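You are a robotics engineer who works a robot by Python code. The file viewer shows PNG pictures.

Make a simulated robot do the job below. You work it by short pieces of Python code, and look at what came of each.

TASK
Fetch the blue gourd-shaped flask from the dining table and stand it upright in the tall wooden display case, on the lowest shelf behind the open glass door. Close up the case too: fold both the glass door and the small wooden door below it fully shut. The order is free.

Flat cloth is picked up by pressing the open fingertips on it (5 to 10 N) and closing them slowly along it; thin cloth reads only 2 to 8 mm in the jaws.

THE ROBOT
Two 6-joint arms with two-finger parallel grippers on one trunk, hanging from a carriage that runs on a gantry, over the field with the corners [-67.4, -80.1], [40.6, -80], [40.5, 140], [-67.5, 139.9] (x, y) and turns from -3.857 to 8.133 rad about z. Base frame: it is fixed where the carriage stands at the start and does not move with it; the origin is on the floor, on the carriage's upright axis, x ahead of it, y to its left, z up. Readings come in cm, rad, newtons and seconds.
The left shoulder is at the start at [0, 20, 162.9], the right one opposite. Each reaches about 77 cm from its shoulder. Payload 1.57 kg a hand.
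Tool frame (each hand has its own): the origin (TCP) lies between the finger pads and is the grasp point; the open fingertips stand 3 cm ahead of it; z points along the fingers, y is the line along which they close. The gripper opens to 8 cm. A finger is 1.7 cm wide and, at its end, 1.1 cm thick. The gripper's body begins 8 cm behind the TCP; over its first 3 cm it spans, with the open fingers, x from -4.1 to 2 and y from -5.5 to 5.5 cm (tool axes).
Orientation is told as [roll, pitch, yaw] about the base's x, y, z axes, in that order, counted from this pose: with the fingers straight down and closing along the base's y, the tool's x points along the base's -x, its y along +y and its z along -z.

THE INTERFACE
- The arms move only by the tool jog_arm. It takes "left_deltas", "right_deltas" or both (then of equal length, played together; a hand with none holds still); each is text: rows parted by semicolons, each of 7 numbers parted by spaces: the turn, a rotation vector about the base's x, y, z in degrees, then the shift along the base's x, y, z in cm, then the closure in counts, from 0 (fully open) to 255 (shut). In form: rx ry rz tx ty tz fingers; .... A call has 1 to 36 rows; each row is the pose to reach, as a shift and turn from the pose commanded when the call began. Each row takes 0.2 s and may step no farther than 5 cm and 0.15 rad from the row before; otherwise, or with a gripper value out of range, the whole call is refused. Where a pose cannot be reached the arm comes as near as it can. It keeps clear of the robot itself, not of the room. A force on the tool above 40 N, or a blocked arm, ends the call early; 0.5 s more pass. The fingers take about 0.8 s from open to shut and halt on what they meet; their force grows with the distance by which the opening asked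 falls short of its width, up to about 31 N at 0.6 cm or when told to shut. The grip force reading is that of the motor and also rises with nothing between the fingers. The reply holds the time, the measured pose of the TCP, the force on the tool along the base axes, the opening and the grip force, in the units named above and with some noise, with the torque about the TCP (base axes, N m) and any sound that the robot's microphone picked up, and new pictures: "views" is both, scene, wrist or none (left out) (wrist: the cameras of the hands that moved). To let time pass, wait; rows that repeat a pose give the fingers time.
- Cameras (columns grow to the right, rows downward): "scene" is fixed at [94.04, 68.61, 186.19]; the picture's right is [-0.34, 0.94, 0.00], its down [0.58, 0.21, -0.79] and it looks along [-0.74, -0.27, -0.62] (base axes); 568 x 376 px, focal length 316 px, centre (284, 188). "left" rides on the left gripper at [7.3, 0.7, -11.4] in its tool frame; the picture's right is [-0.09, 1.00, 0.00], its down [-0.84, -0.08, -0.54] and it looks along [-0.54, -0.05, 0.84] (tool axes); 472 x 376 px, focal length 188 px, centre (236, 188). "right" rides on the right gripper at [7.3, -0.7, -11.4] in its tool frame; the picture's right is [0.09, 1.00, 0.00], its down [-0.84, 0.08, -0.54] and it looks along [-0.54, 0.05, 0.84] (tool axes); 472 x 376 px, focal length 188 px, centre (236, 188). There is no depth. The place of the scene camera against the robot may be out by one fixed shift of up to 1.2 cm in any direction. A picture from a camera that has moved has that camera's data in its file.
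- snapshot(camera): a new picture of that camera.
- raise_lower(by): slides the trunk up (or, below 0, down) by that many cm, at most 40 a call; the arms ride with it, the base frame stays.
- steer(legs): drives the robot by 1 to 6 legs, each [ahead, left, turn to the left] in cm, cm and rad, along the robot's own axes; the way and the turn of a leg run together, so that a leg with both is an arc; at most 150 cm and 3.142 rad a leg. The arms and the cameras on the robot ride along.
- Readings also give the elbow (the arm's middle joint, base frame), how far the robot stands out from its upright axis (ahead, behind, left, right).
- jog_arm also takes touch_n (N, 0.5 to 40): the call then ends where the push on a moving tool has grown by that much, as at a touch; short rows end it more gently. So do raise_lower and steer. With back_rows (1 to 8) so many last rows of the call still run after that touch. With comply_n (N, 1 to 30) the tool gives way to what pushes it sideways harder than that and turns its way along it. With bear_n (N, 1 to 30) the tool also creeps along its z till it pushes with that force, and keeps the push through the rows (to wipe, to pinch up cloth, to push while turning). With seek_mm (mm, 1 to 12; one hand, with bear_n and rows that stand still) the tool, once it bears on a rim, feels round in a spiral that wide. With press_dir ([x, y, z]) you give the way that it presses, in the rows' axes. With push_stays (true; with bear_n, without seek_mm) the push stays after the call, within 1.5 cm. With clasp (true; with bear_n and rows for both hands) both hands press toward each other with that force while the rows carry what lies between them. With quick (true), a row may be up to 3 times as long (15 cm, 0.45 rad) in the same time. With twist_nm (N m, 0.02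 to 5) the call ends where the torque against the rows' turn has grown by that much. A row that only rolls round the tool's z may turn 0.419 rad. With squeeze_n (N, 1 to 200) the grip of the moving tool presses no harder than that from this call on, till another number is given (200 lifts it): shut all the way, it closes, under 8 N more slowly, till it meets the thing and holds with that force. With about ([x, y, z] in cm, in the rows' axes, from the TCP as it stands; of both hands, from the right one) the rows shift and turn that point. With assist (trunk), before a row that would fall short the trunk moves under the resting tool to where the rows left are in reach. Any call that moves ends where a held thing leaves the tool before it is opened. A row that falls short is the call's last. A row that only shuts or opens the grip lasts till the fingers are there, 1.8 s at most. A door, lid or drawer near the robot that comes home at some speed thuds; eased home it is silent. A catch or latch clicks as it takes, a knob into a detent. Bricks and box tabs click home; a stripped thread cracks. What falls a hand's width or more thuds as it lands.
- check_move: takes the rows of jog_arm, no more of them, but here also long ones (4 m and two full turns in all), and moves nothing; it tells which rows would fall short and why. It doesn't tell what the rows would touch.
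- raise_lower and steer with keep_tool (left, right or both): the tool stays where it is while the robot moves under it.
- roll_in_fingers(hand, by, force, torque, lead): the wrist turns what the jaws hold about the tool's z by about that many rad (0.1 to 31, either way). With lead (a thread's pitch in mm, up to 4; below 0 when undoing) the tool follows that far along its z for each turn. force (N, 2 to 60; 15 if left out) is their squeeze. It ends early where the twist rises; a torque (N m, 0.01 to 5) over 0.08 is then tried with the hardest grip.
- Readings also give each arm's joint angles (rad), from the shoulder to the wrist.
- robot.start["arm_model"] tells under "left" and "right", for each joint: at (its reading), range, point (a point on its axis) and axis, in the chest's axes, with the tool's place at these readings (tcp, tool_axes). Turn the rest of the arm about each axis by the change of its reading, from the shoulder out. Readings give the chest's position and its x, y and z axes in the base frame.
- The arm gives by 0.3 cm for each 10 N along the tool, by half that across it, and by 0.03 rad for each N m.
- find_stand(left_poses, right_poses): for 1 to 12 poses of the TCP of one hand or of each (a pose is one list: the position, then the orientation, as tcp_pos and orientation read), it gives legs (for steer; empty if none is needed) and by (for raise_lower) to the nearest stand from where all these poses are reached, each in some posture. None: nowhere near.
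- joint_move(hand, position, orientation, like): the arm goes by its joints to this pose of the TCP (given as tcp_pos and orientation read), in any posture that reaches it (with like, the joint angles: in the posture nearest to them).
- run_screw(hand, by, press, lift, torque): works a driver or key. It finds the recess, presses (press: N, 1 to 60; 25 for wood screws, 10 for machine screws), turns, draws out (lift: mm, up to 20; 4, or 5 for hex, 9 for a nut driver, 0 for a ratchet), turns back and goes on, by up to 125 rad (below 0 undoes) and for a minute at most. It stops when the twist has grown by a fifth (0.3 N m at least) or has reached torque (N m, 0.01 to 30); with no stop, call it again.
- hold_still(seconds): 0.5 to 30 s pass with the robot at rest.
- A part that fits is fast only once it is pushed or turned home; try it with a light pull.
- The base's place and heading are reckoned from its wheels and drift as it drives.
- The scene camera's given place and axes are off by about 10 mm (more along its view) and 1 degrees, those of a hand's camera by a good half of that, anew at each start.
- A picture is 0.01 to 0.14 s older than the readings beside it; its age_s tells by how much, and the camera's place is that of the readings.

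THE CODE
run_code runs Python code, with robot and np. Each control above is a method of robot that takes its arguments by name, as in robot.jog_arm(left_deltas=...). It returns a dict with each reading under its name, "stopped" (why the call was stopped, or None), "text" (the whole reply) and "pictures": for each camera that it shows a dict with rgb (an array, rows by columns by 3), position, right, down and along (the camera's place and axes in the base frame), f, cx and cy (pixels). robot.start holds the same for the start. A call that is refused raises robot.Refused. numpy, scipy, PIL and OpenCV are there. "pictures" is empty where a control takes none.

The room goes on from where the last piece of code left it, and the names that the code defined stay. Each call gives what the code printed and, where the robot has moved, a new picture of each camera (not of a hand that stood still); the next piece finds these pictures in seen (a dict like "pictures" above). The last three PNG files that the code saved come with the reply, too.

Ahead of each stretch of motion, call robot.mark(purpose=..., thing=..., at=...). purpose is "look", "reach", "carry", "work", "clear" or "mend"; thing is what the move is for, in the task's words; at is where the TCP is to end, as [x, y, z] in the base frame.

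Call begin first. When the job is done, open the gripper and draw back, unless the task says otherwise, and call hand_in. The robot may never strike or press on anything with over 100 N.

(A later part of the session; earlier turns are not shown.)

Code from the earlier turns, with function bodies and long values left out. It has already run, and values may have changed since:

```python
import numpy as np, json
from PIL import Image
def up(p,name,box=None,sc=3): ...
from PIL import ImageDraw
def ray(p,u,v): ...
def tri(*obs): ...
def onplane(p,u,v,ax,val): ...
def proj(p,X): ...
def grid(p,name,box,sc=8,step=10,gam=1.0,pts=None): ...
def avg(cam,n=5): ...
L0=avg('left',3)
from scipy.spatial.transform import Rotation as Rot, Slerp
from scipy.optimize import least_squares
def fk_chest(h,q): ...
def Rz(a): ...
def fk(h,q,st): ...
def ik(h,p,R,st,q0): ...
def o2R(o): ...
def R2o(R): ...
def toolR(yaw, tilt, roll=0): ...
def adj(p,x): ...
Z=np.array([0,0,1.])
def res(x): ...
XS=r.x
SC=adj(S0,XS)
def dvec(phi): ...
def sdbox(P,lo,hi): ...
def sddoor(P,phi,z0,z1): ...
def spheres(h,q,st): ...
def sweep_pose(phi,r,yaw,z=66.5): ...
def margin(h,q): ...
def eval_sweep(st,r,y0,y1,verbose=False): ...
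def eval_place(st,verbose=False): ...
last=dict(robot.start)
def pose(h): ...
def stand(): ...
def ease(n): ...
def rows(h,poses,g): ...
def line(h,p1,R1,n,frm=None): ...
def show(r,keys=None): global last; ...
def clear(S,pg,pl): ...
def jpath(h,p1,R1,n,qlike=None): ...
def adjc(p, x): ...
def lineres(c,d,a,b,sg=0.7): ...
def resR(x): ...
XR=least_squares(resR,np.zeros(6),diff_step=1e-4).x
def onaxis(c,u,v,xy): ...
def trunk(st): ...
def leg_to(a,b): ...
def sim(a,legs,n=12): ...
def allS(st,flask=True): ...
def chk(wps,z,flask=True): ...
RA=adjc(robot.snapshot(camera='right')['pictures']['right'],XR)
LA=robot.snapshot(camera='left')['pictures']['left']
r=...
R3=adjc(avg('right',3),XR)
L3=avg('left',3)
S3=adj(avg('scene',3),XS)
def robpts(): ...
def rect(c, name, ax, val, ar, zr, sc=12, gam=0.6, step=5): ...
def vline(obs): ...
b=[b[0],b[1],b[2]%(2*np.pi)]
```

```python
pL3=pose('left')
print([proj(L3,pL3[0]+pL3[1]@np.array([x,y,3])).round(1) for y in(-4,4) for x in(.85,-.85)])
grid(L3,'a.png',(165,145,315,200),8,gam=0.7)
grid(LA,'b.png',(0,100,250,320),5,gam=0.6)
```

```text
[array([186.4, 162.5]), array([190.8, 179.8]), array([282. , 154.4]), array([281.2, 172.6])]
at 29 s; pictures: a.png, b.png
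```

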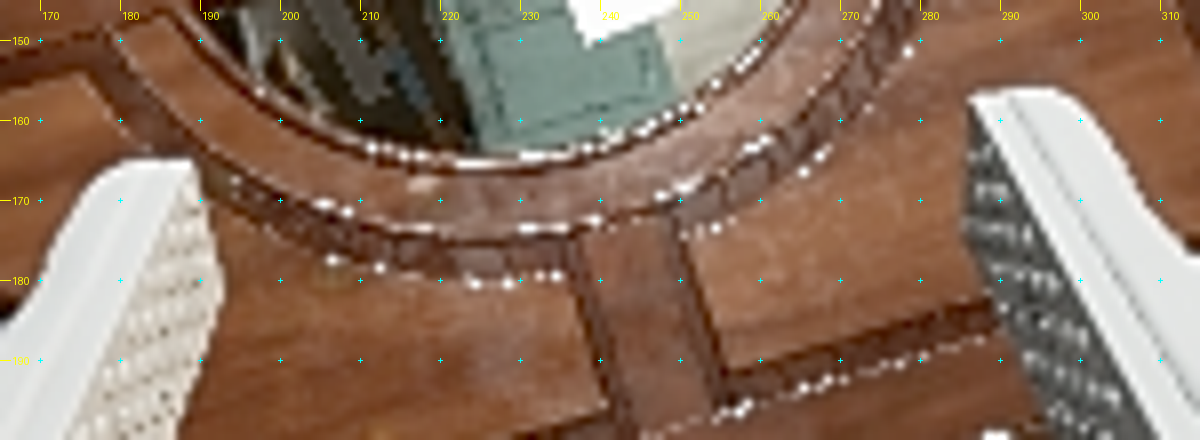

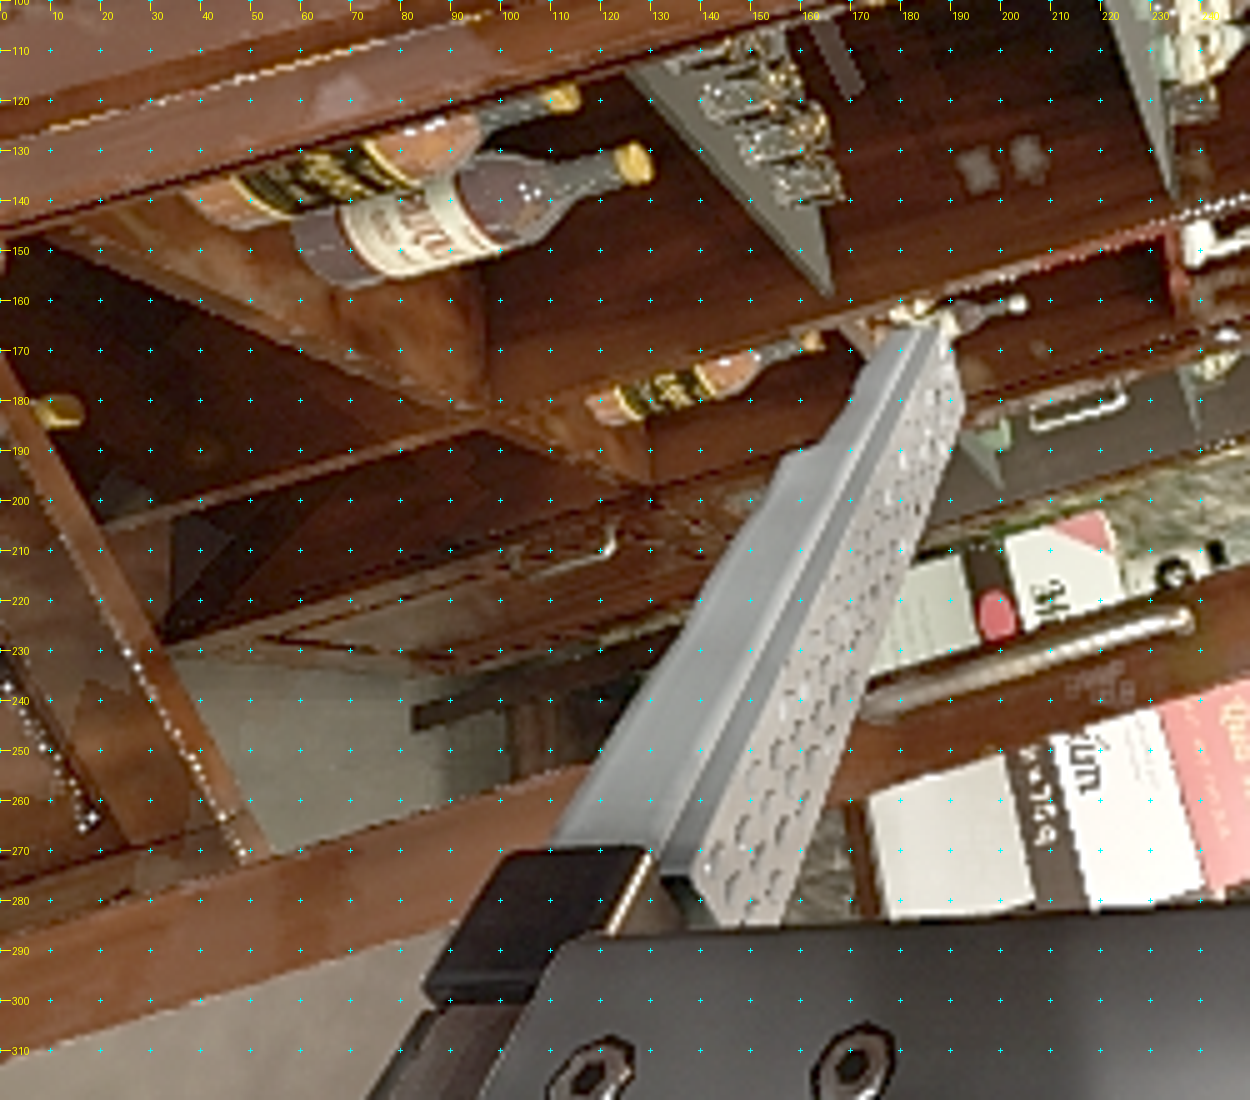

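```python
def resL(x):
    c=adjc(L3,x);ca=adjc(LA,x);p,R=pL3;r=[]
    for P,uv,sg in[((.85,-4,3),(189,165),1),((-.85,-4,3),(193,182),1.5),((.85,4,3),(286,157),1),((-.85,4,3),(285.3,175),1.5)]:
        r+=list((proj(c,p+R@np.array(P))-uv)/sg)
    r+=[lineres(ca,Z,(0,147),(450,24),1.5),lineres(ca,Z,(0,312),(470,189),1.5)]
    r+=list((proj(ca,[-97.23,145.42,116.99])-(203.5,160.5))/3)+list((proj(ca,[-98.23,143.09,93.49])-(162.5,168))/3)
    r+=list((proj(adjc(L0,x),[46.24,7.8,91.89])-(186,212.3))/1.5)
    return np.r_[r,x[:3]/0.35,x[3:]/0.007]
XL=least_squares(resL,np.zeros(6),diff_step=1e-4,loss='soft_l1').x;print(XL[:3].round(2),np.degrees(XL[3:]).round(2),resL(XL).round(1))
LAc=adjc(LA,XL)
print('cap3',tri((LAc,126.5,132.5),(SC,455.5,138.5)),'cap2',tri((LAc,113,119.5),(SC,439,136.3)))
print('shelf corner',tri((LAc,97,182),(SC,472.5,185)),'glass shelf corner',tri((LAc,166,159),(SC,493.5,135.5)))
print('free edge',vline([(LAc,200,250),(R3,452,250),(SC,437,70)]),vline([(LAc,200,250),(SC,437,70)]),vline([(R3,452,250),(SC,437,70)]))
print('handle top',tri((LAc,237,224),(SC,417,118.5)),'bot',tri((LAc,174,241),(SC,412.5,142)))
print('low door top edge',[onplane(LAc,u,v,2,66) for u,v in[(5,178),(30,228),(52,270)]])
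rect(LAc,'a.png',1,83.3,(-100,-35),(50,150),sc=11)
up(adjc(RA,np.zeros(6)),'b.png',sc=2)
```

```text
[-0.1  -0.24  0.2 ] [-0.04 -0.52 -0.4 ] [ -0.   -0.4   0.2   0.   -0.1   0.1  -0.3   0.3   0.8 -10.3   0.6   0.
   0.8   0.1   0.2  -0.2  -0.3  -0.7   0.6  -0.1  -1.3  -1. ]
cap3 (array([-99.17, 108.96,  92.68]), [0.51, 0.51]) cap2 (array([-97.6 ,  99.48,  93.49]), [0.44, 0.44])
shelf corner (array([-90.52, 125.1 ,  67.68]), [0.49, 0.49]) glass shelf corner (array([-92.89, 125.75, 100.89]), [0.24, 0.24])
free edge [-44.68  83.45] [-44.21  83.23] [-45.2   83.33]
handle top (array([-46.49,  80.72, 125.82]), [0.19, 0.19]) bot (array([-46.9 ,  81.45, 113.89]), [0.09, 0.09])
low door top edge [array([-79.08,  91.8 ,  66.  ]), array([-65.43,  99.3 ,  66.  ]), array([-52.84, 106.52,  66.  ])]
at 29 s; pictures: a.png, b.png
```

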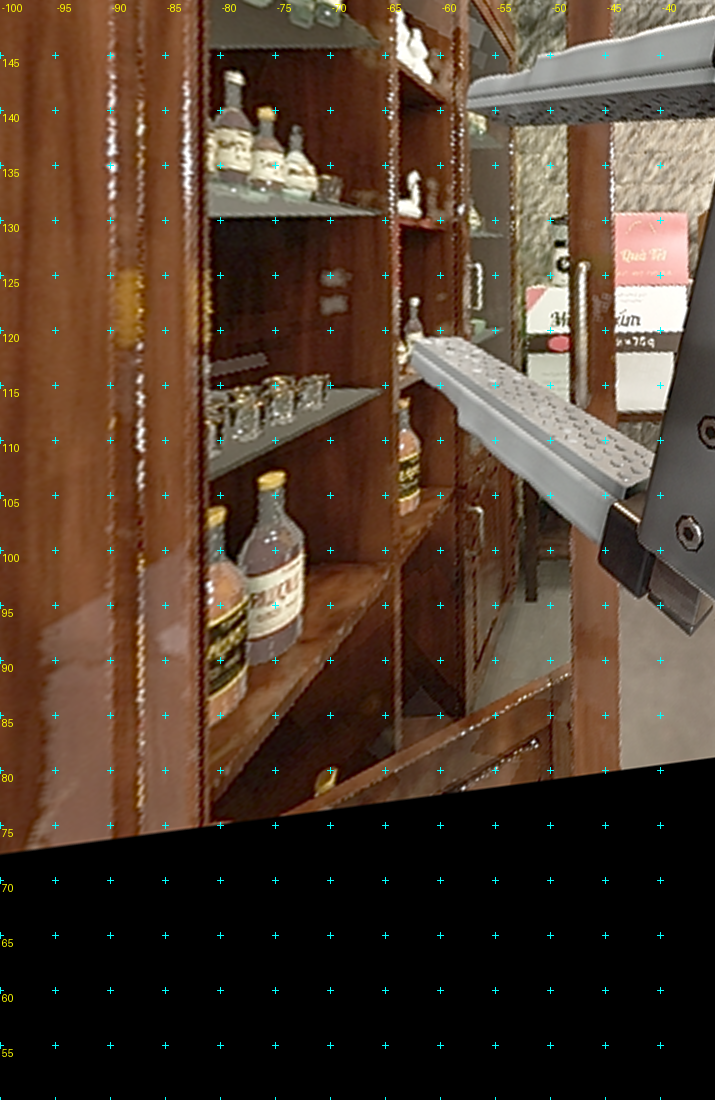

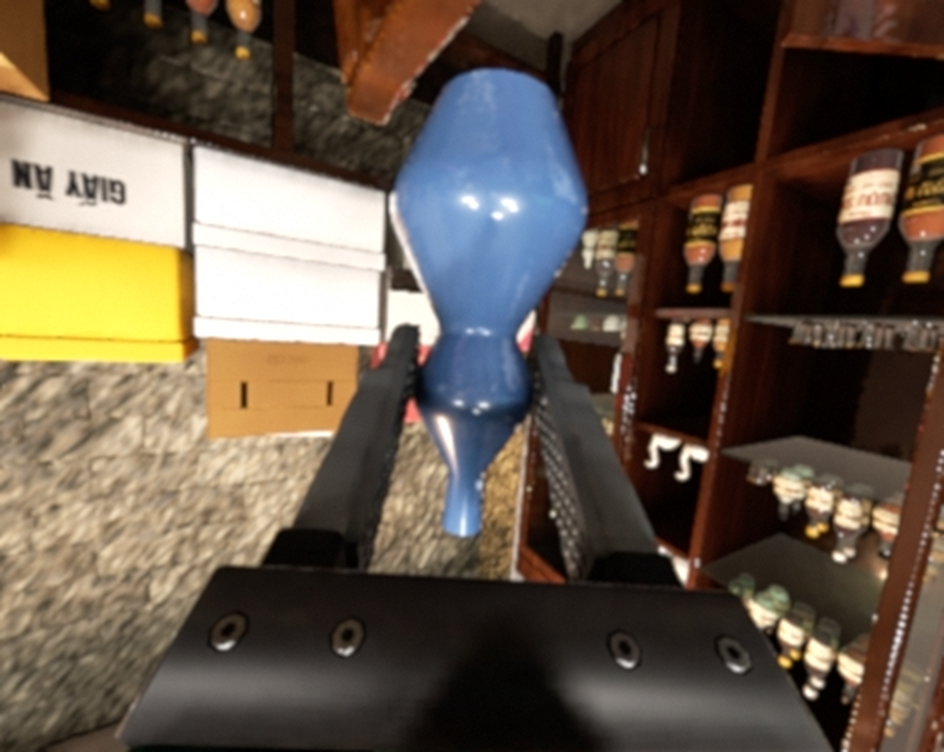

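```python
_old=resL
def resL2(x):
    r=_old(x);r[9]=0;return r
XL=least_squares(resL2,np.zeros(6),diff_step=1e-4,loss='soft_l1').x;print(XL[:3].round(2),np.degrees(XL[3:]).round(2),resL2(XL).round(1));LAc=adjc(LA,XL)
print('cap3',tri((LAc,126.5,132.5),(SC,455.5,138.5),(RA,426.5,139)),'shelf corner',tri((LAc,97,182),(SC,472.5,185)))
H=np.array([-90.3,84.3]);W=46
def sddoor(P,phi,z0,z1):
    u,n=dvec(phi);Q=np.c_[(P[:,:2]-H)@u,(P[:,:2]-H)@n,P[:,2]]
    hz=(113,127) if z0>50 else (46,59)
    return np.minimum(sdbox(Q,[0,-1,z0],[W,1.2,z1]),sdbox(Q,[41.5,0,hz[0]],[44.5,4.3,hz[1]]))
for tgt in([-37,112,3.30],[-36,110,3.33],[-36,109,3.33],[-36,110,3.38],[-35,108,3.36]):
    chk([b,tgt],149);st=[tgt[0],tgt[1],116,tgt[2]];print('   ',clear(allS(st),90,60),fk('right',last['right_joint angles'],st)[0].round(1))
    q=np.array(last['right_joint angles'])
    for P,yaw in(([-84,119.5,78.5],184),([-99,119.5,76],180)):
        q,e=ik('right',np.array(P),toolR(yaw,65),st,q);print('     ',q.round(2),round(e,2))
```

```text
[-0.25 -0.23  0.17] [-0.01 -0.07 -0.  ] [ 0.1 -0.1  0.3  0.2 -0.2 -0.2 -0.3  0.   0.1  0.   0.1  0.1  0.3  0.2
 -0.2  0.  -0.7 -0.7  0.5 -0.  -0.2 -0. ]
cap3 (array([-99.3 , 109.16,  92.94]), [0.1, 0.25, 0.16]) shelf corner (array([-90.77, 125.28,  68.01]), [0.05, 0.05])
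[[31.13, -4.2, 0.02]] {'glass': 2.0, 'low': 37.5, 'case': 12.2, 'chair': 21.2, 'frz': 36.6, 'table': 51.7} xmax -8.2
    {'glass': 3.3, 'low': 19.5, 'case': 12.2, 'chair': 28.4, 'frz': 12.3, 'table': 59.5} [-74.6 120.1  78.6]
      [-0.27 -0.04  0.    1.85 -0.48 -0.76  0.52] 0.0
      [-0.15  0.49  0.    1.   -0.67 -0.46  0.75] 0.0
[[30.41, -2.52, 0.05]] {'glass': 4.1, 'low': 37.2, 'case': 12.9, 'chair': 21.2, 'frz': 37.5, 'table': 51.6} xmax -8.1
    {'glass': 4.1, 'low': 16.5, 'case': 12.9, 'chair': 27.1, 'frz': 14.8, 'table': 58.2} [-73.8 117.   78.6]
      [-0.16 -0.05  0.    1.86 -0.38 -0.73  0.41] 0.0
      [-0.07  0.48  0.    1.01 -0.57 -0.43  0.64] 0.0
[[30.58, -1.54, 0.05]] {'glass': 3.6, 'low': 37.1, 'case': 12.9, 'chair': 21.2, 'frz': 37.5, 'table': 51.6} xmax -8.1
    {'glass': 3.6, 'low': 15.7, 'case': 12.9, 'chair': 27.1, 'frz': 14.8, 'table': 58.2} [-73.8 116.   78.6]
      [-0.12 -0.06  0.    1.88 -0.33 -0.72  0.36] 0.0
      [-0.04  0.47  0.    1.03 -0.52 -0.43  0.58] 0.0
[[30.35, -3.28, 0.1]] {'glass': 5.0, 'low': 37.1, 'case': 12.4, 'chair': 21.2, 'frz': 38.6, 'table': 51.6} xmax -8.1
    {'glass': 5.0, 'low': 15.1, 'case': 12.4, 'chair': 26.7, 'frz': 17.3, 'table': 57.8} [-74.1 115.1  78.6]
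      [-0.12 -0.08  0.    1.9  -0.39 -0.74  0.42] 0.0
      [-0.02  0.44  0.    1.09 -0.54 -0.46  0.6 ] 0.0
[[29.75, -0.83, 0.08]] {'glass': 4.7, 'low': 36.9, 'case': 13.6, 'chair': 21.2, 'frz': 38.6, 'table': 51.6} xmax -8.1
    {'glass': 4.7, 'low': 13.6, 'case': 13.6, 'chair': 25.9, 'frz': 17.3, 'table': 57.0} [-73.  113.8  78.6]
      [-0.04 -0.06  0.    1.87 -0.27 -0.71  0.29] 0.0
      [ 0.02  0.48  0.    1.02 -0.47 -0.41  0.52] 0.0
at 29 s; pictures: none, as the robot has not moved
```

```python
def base(): 
    b=last['robot x, y, heading'];return [b[0],b[1],b[2]%(2*np.pi)]
r=robot.steer(legs=[leg_to(base(),(-36,110.5,3.39))]);show(r)
print(clear(allS(stand()),90,60))
R4=adjc(avg('right',2),XR);L4=adjc(avg('left',2),XL)
st=stand();st[2]-=32.5;c=clear(allS(st),90,60);print(c)
if not r['stopped'] and c['glass']>3:
    r=robot.raise_lower(by=-32.5);show(r)
R5=adjc(avg('right',4),XR);L5=adjc(avg('left',3),XL);S5=adj(avg('scene',3),XS)
rect(R5,'a.png',0,-91.4,(95,145),(55,105),sc=20)
rect(L5,'b.png',1,83.3,(-100,-40),(40,110),sc=14)
```

```text
time_s: 31.2
left_tcp_pos: [-47.92, 62.93, 127.25]
left_orientation: [1.759, 0.128, 2.422]
left_wrist_force: [-1.0, -0.1, -1.1]
left_moment: [0.01, -0.01, 0.0]
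left_opening: 8.0
left_finger_force: 0.0
left_joint angles: [1.197, -0.499, 0.0, 2.309, -1.59, 0.597, 0.023]
left_elbow: [-29.57, 102.65, 120.61]
right_tcp_pos: [-74.15, 115.51, 111.41]
right_orientation: [0.007, -1.132, -2.73]
right_wrist_force: [0.3, 0.7, -2.1]
right_moment: [-0.01, 0.0, 0.07]
right_opening: 4.43
right_finger_force: 18.9
right_joint angles: [-0.152, -0.367, 0.0, 2.147, 0.038, -0.646, -0.038]
right_elbow: [-33.39, 132.92, 119.39]
trunk travel left (down, up): [-48.8, 14.8]
robot x, y, heading: [-36.06, 110.43, -2.903]
stands out: [39.4, 13.5, 46.8, 27.1]
chest position: [-36.02, 110.77, 148.86]
chest axes: [[-0.9712, -0.2381, -0.0002], [0.2381, -0.9712, 0.0001], [-0.0002, 0.0001, 1.0]]
{'glass': 5.4, 'low': 39.4, 'case': 12.4, 'chair': 35.8, 'frz': 38.5, 'table': 71.2}
{'glass': 5.4, 'low': 15.8, 'case': 12.4, 'chair': 26.7, 'frz': 17.4, 'table': 57.9}
time_s: 35.7
left_tcp_pos: [-47.86, 62.98, 94.79]
left_orientation: [1.759, 0.128, 2.422]
left_wrist_force: [0.2, 0.3, -0.1]
left_moment: [0.02, 0.02, -0.01]
left_opening: 8.0
left_finger_force: 0.2
left_joint angles: [1.201, -0.499, 0.0, 2.302, -1.578, 0.6, 0.01]
left_elbow: [-29.84, 102.82, 88.73]
right_tcp_pos: [-74.14, 115.55, 78.97]
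right_orientation: [0.007, -1.132, -2.73]
right_wrist_force: [0.0, 0.7, -2.0]
right_moment: [-0.02, -0.03, 0.0]
right_opening: 4.43
right_finger_force: 18.3
right_joint angles: [-0.155, -0.367, 0.0, 2.138, 0.037, -0.639, -0.037]
right_elbow: [-33.65, 132.9, 87.33]
trunk travel left (down, up): [-16.3, 47.3]
robot x, y, heading: [-36.1, 110.42, -2.903]
stands out: [39.4, 13.5, 46.8, 27.2]
chest position: [-36.05, 110.54, 116.66]
chest axes: [[-0.9712, -0.2381, -0.0001], [0.2381, -0.9712, 0.0], [-0.0001, 0.0, 1.0]]
at 36 s; pictures: scene, right, left, a.png, b.png
```

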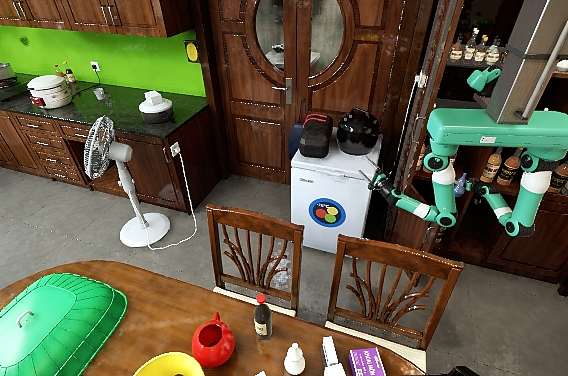

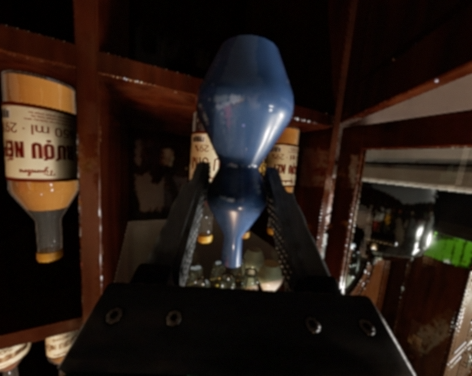

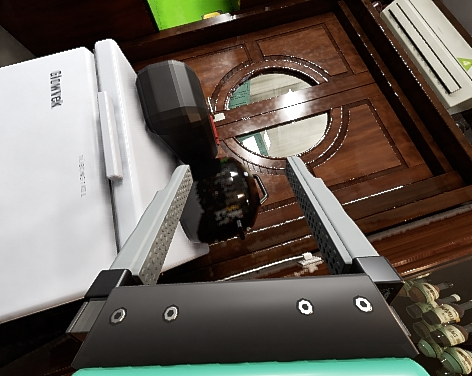

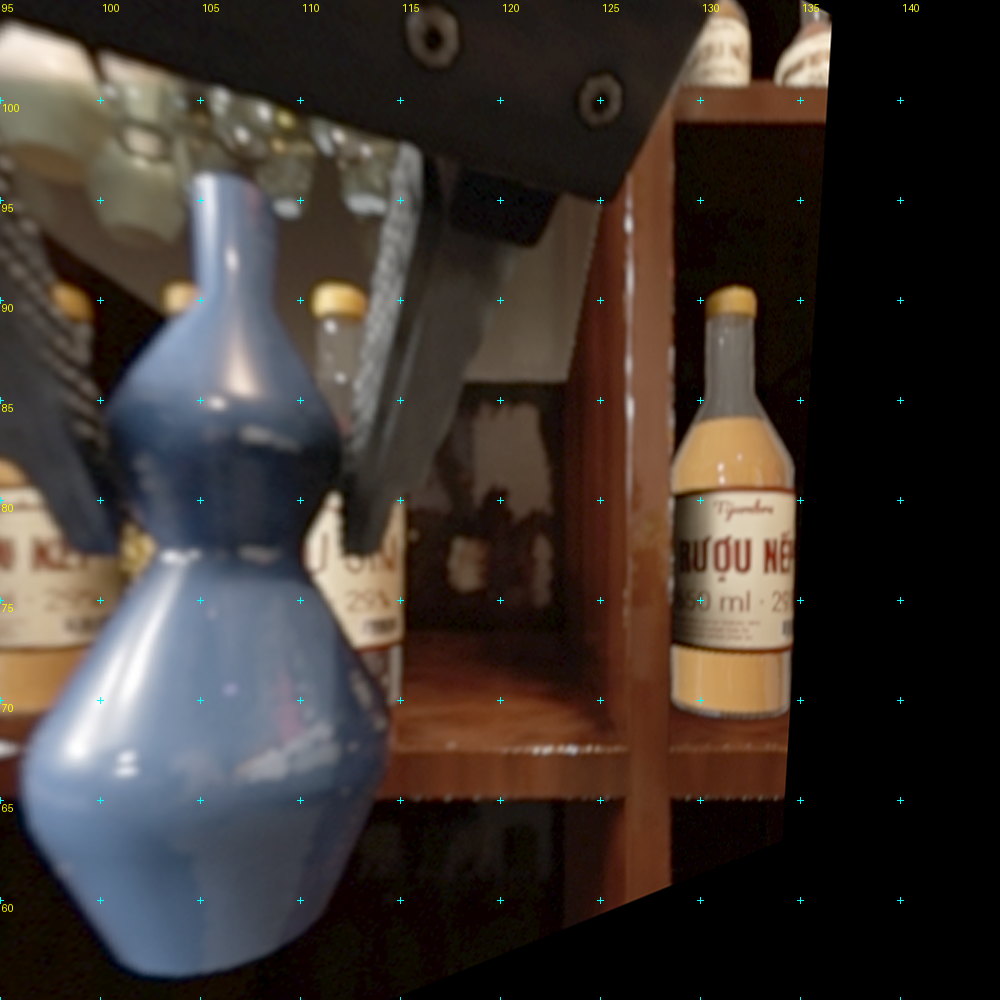

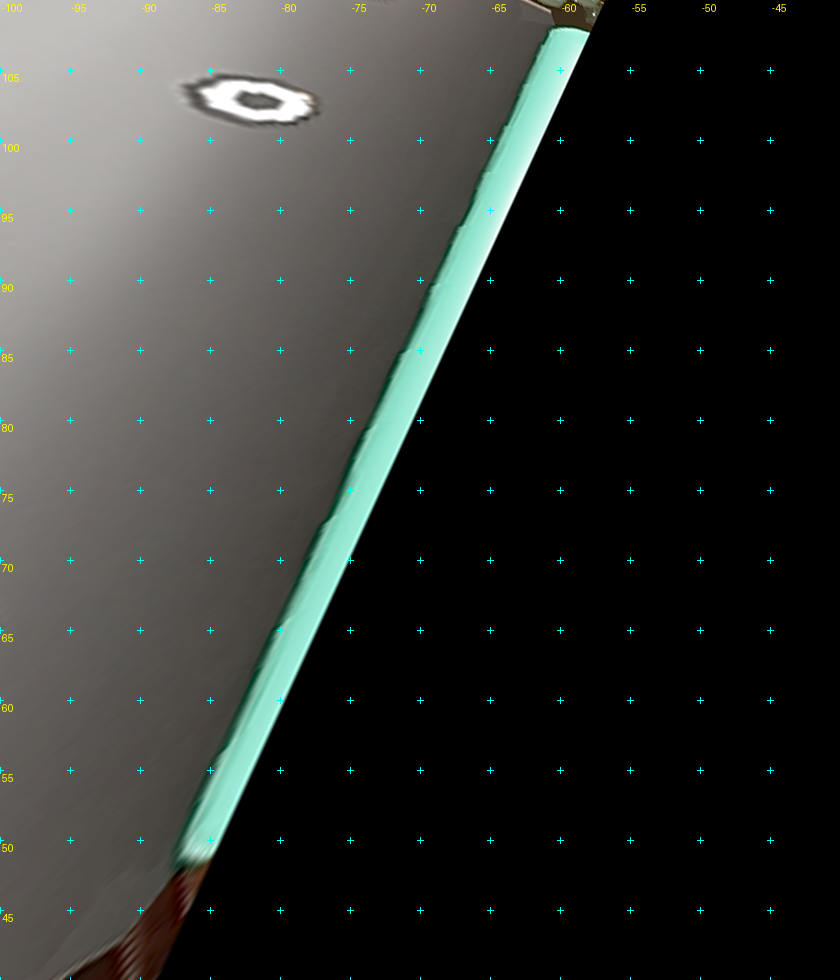

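```python
rect(R4,'a.png',0,-91.4,(95,145),(70,120),sc=20)
grid(R5,'b.png',(60,40,400,270),4,gam=0.55)
grid(R4,'c.png',(0,0,340,230),4,gam=0.55)
print(R4['position'],R5['position'])
```

```text
[-62.32732992 121.71621639 109.21531343] [-62.45759321 121.52636385  76.8255696 ]
at 36 s; pictures: a.png, b.png, c.png
```

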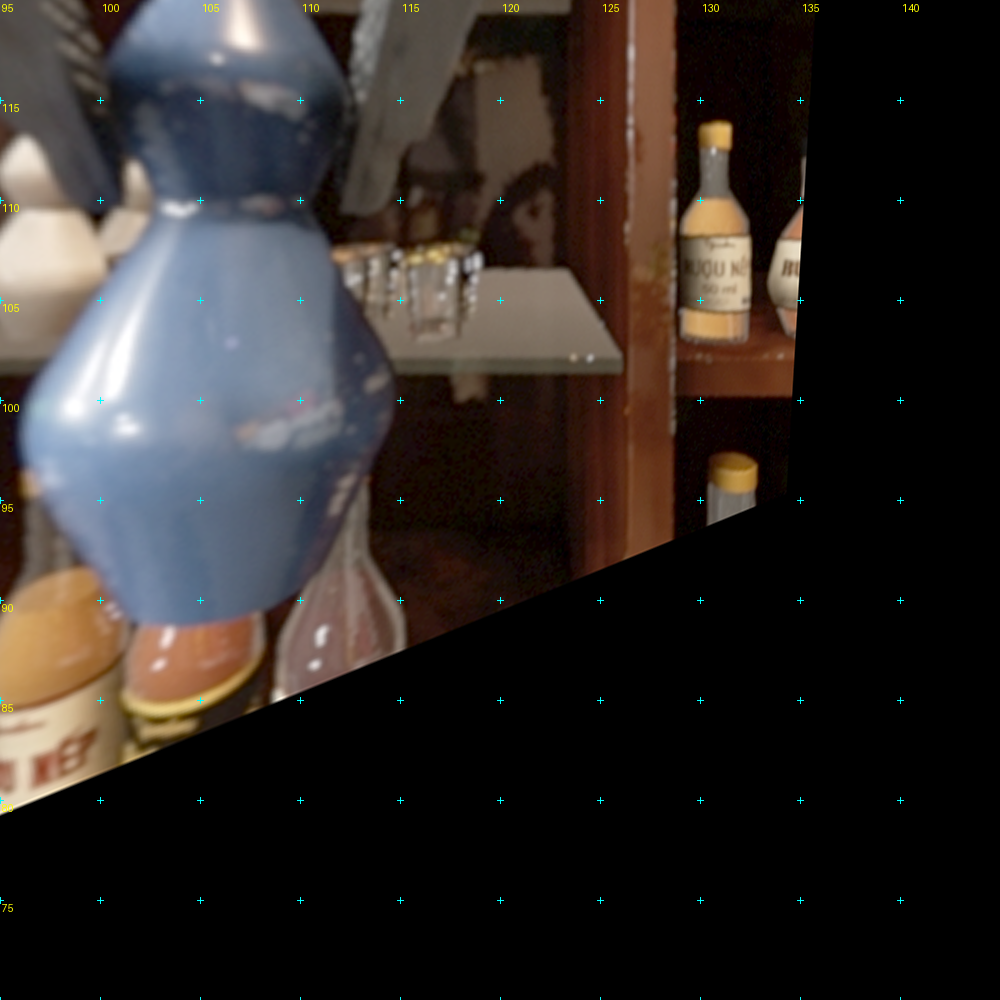

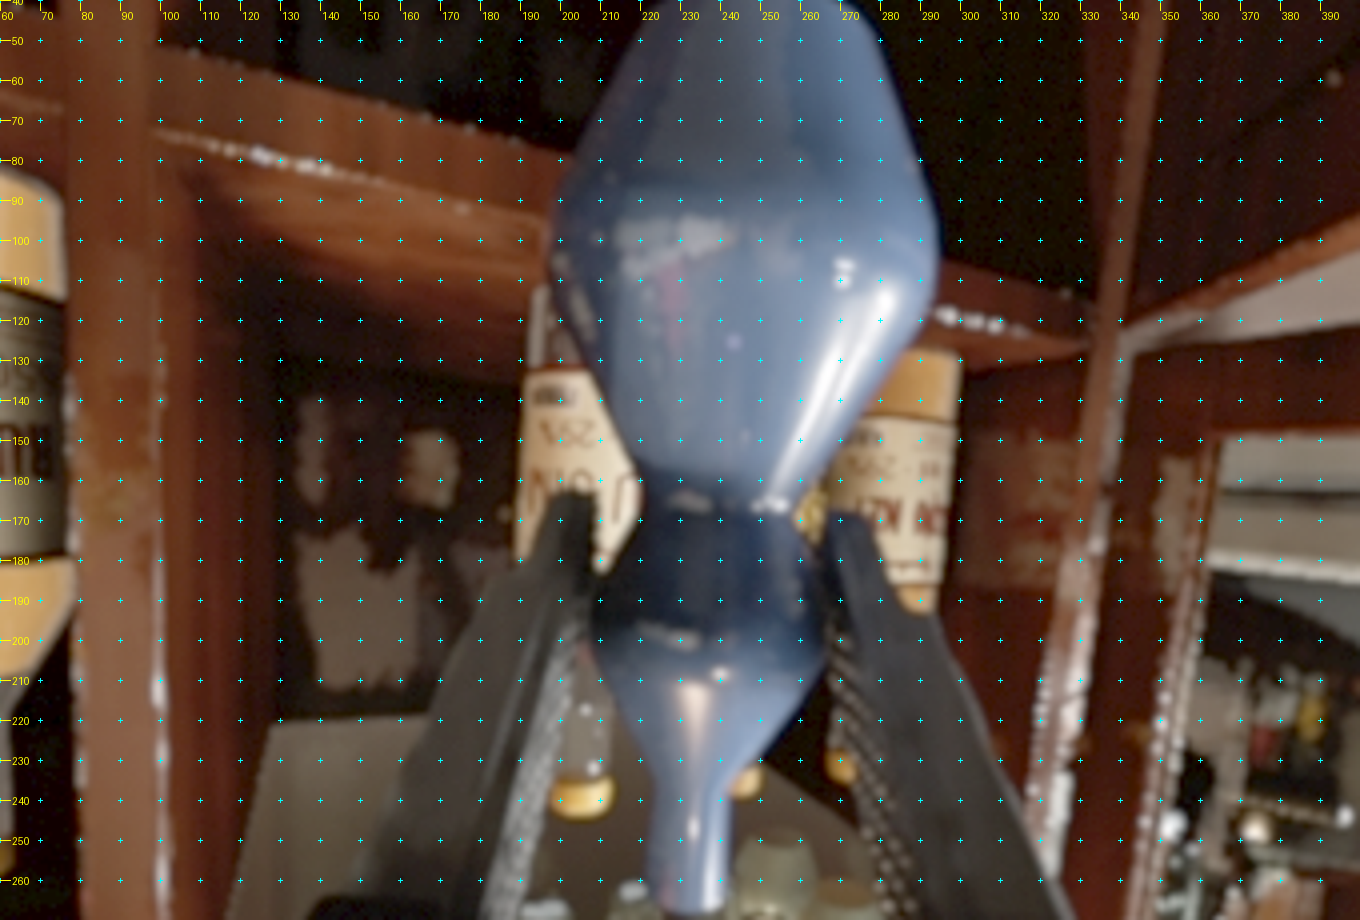

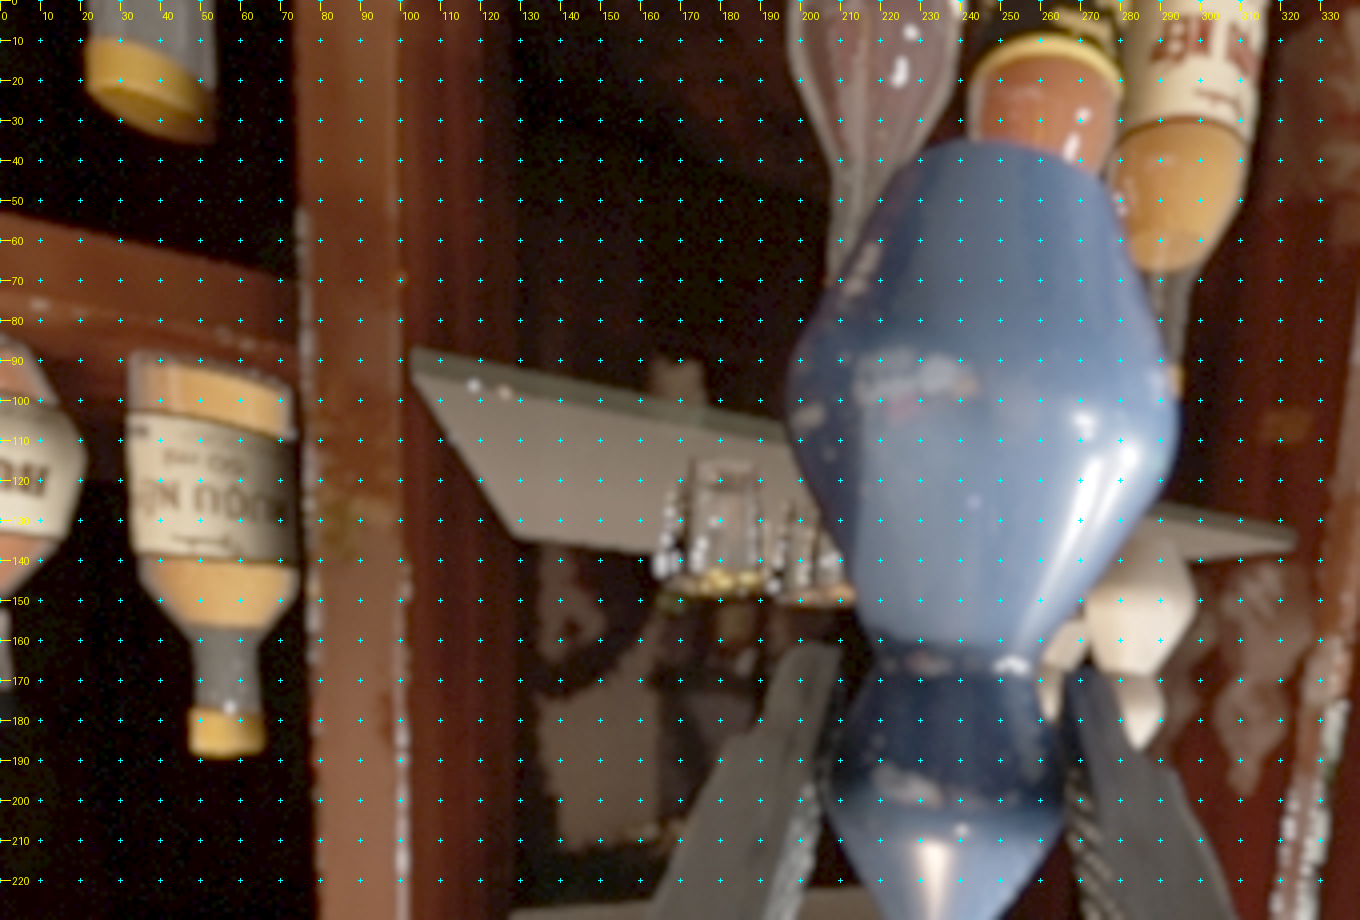

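```python
p,R=pose('right')
Rp=o2R([0.006,-1.138,np.pi]);PT=np.array([-99,119.7,78.1])
n=15;path=[];sl=Slerp([0,1],Rot.from_matrix([R,Rp]))
for t in ease(n):
    u=min(1,t/0.55);u=u*(2-u)
    path.append((np.array([p[0]+(PT[0]-p[0])*t,p[1]+(PT[1]-p[1])*u,p[2]+(PT[2]-p[2])*t]),sl(u).as_matrix()))
q=np.array(last['right_joint angles'])
for P,RR in path[::2]:
    q,e=ik('right',P,RR,stand(),q);print(P.round(1),q.round(2),round(e,2))
ck=robot.check_move(right_deltas=rows('right',path,255))['text'];print(ck)
if ck.startswith('every'):
    robot.mark(purpose='carry',thing='blue gourd-shaped flask',at=[-99,119.7,76.9])
    r=robot.jog_arm(right_deltas=rows('right',path,255));show(r)
    R6=adjc(avg('right',3),XR);up((255*(R6['rgb']/255.)**0.6).astype(np.uint8),'a.png',sc=3)
```

```text
[-74.4 115.7  79. ] [-0.16 -0.36  0.    2.13  0.01 -0.64 -0.01] 0.0
[-76.5 116.9  78.9] [-0.18 -0.31  0.    2.09 -0.2  -0.66  0.22] 0.0
[-80.4 118.5  78.8] [-0.19 -0.19  0.    1.98 -0.42 -0.72  0.45] 0.0
[-85.3 119.6  78.6] [-0.15 -0.03  0.    1.82 -0.51 -0.74  0.55] 0.0
[-90.4 119.7  78.4] [-0.09  0.13  0.    1.62 -0.48 -0.69  0.52] 0.0
[-94.9 119.7  78.2] [-0.05  0.27  0.    1.41 -0.46 -0.61  0.51] 0.0
[-97.9 119.7  78.1] [-0.03  0.38  0.    1.24 -0.47 -0.54  0.53] 0.0
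[-99.  119.7  78.1] [-0.02  0.42  0.    1.17 -0.48 -0.51  0.54] 0.0
every row is in reach
time_s: 39.1
left_tcp_pos: [-47.86, 63.01, 94.72]
left_orientation: [1.759, 0.128, 2.422]
left_wrist_force: [0.0, 0.7, -0.4]
left_moment: [-0.02, -0.03, -0.01]
left_opening: 8.0
left_finger_force: 0.0
left_joint angles: [1.201, -0.499, 0.0, 2.3, -1.576, 0.6, 0.007]
left_elbow: [-29.84, 102.82, 88.73]
right_tcp_pos: [-98.87, 119.59, 78.01]
right_orientation: [0.014, -1.138, 3.134]
right_wrist_force: [-0.9, 0.0, -1.9]
right_moment: [0.02, -0.02, 0.02]
right_opening: 4.43
right_finger_force: 18.6
right_joint angles: [-0.023, 0.421, 0.0, 1.171, -0.48, -0.517, 0.541]
right_elbow: [-55.72, 125.91, 90.68]
right joints allow a turn about the tool's z of: [2.443, -3.491]
trunk travel left (down, up): [-16.3, 47.3]
robot x, y, heading: [-36.1, 110.42, -2.903]
stands out: [62.6, 10.0, 46.8, 27.7]
chest position: [-36.05, 110.54, 116.65]
chest axes: [[-0.9712, -0.2381, -0.0001], [0.2381, -0.9712, 0.0], [-0.0001, 0.0, 1.0]]
at 39 s; pictures: scene, right, a.png
```

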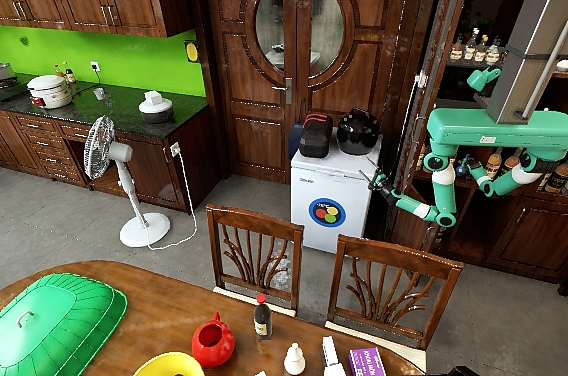

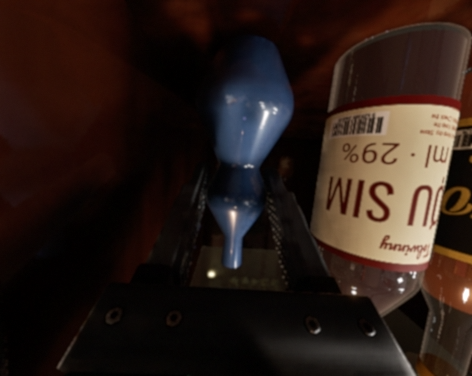

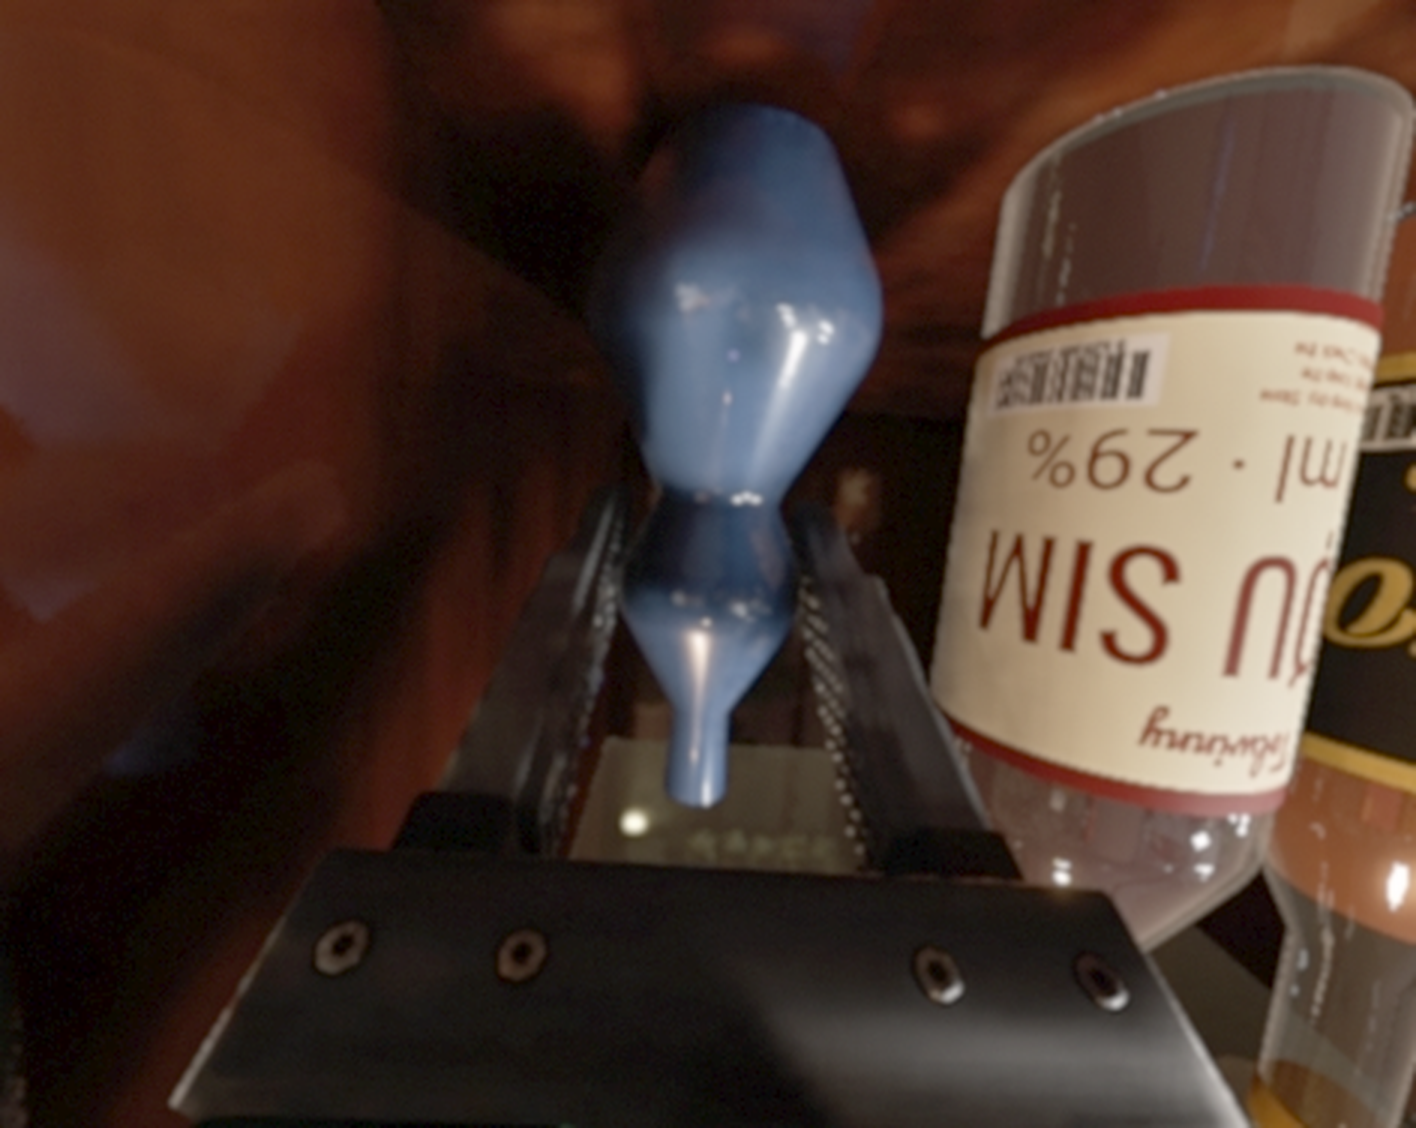

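```python
p,R=pose('right')
path=[(p+[0,0,-0.17*i],R) for i in range(1,13)]
r=robot.jog_arm(right_deltas=rows('right',path,255),touch_n=2.5);show(r)
```

```text
time_s: 41.0
left_tcp_pos: [-47.88, 63.0, 94.72]
left_orientation: [1.759, 0.128, 2.422]
left_wrist_force: [0.1, -0.8, 0.0]
left_moment: [0.01, 0.0, 0.03]
left_opening: 8.0
left_finger_force: 0.1
left_joint angles: [1.201, -0.499, 0.0, 2.3, -1.576, 0.6, 0.007]
left_elbow: [-29.67, 102.85, 88.34]
right_tcp_pos: [-98.88, 119.59, 77.46]
right_orientation: [0.013, -1.142, 3.138]
right_wrist_force: [-0.1, 0.6, -0.3]
right_moment: [0.03, 0.05, 0.02]
right_opening: 4.43
right_finger_force: 18.2
right_joint angles: [-0.021, 0.426, 0.0, 1.133, -0.508, -0.483, 0.571]
right_elbow: [-55.95, 125.85, 90.62]
right joints allow a turn about the tool's z of: [2.443, -3.491]
trunk travel left (down, up): [-16.6, 47.0]
robot x, y, heading: [-36.1, 110.42, -2.903]
stands out: [62.7, 10.0, 46.8, 27.8]
chest position: [-36.07, 110.54, 116.65]
chest axes: [[-0.9712, -0.2382, 0.0001], [0.2382, -0.9712, 0.0], [0.0001, 0.0, 1.0]]
stopped in row 7 (right hand): the force on the tool changed by as much as was asked; the commanded pose now lies on the row's line, as far along as the tool got
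at 41 s; pictures: scene, right
```

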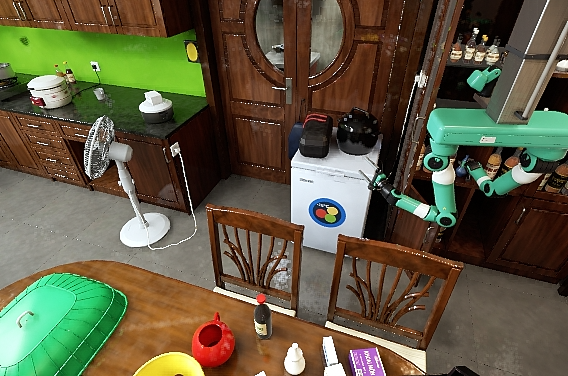

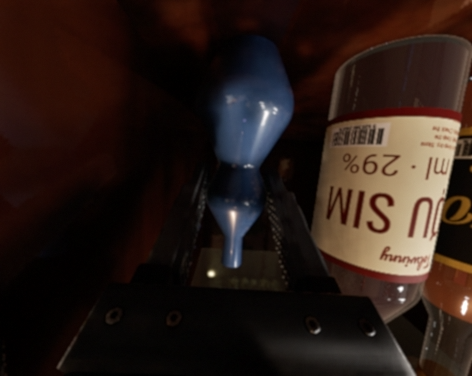

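```python
r=robot.hold_still(seconds=0.5);last={**last,**r};print(r['right_mean force'])
if r['right_mean force'][2]>-0.9:
    robot.mark(purpose='clear',thing='blue gourd-shaped flask',at=[-78,121,81])
    p,R=pose('right')
    r=robot.jog_arm(right_deltas=rows('right',[(p,R)]*2,[90,58]));show(r)
    R7=adjc(avg('right',3),XR);up((255*(R7['rgb']/255.)**0.6).astype(np.uint8),'a.png',sc=2)
```

```text
[-0.74, 0.15, -0.13]
time_s: 42.4
left_tcp_pos: [-47.87, 63.01, 94.72]
left_orientation: [1.759, 0.128, 2.422]
left_wrist_force: [-0.2, 0.7, -0.9]
left_mean force: [0.1, 0.1, -0.33]
left_moment: [0.01, -0.01, 0.02]
left_opening: 8.0
left_finger_force: 0.0
left_joint angles: [1.201, -0.499, 0.0, 2.3, -1.576, 0.6, 0.007]
left_elbow: [-29.89, 102.61, 88.55]
right_tcp_pos: [-98.86, 119.6, 77.45]
right_orientation: [0.013, -1.142, 3.138]
right_wrist_force: [-0.3, 0.1, 0.0]
right_mean force: [-0.25, -0.19, -0.03]
right_moment: [0.01, -0.03, -0.01]
right_opening: 6.22
right_finger_force: 0.1
right_joint angles: [-0.021, 0.426, 0.0, 1.133, -0.51, -0.482, 0.572]
right_elbow: [-55.95, 125.85, 90.62]
right joints allow a turn about the tool's z of: [2.443, -3.491]
trunk travel left (down, up): [-16.6, 47.0]
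robot x, y, heading: [-36.1, 110.42, -2.903]
stands out: [62.9, 10.0, 46.8, 28.7]
chest position: [-36.06, 110.54, 116.65]
chest axes: [[-0.9712, -0.2381, 0.0], [0.2381, -0.9712, 0.0], [0.0, 0.0, 1.0]]
at 42 s; pictures: scene, right, a.png
```

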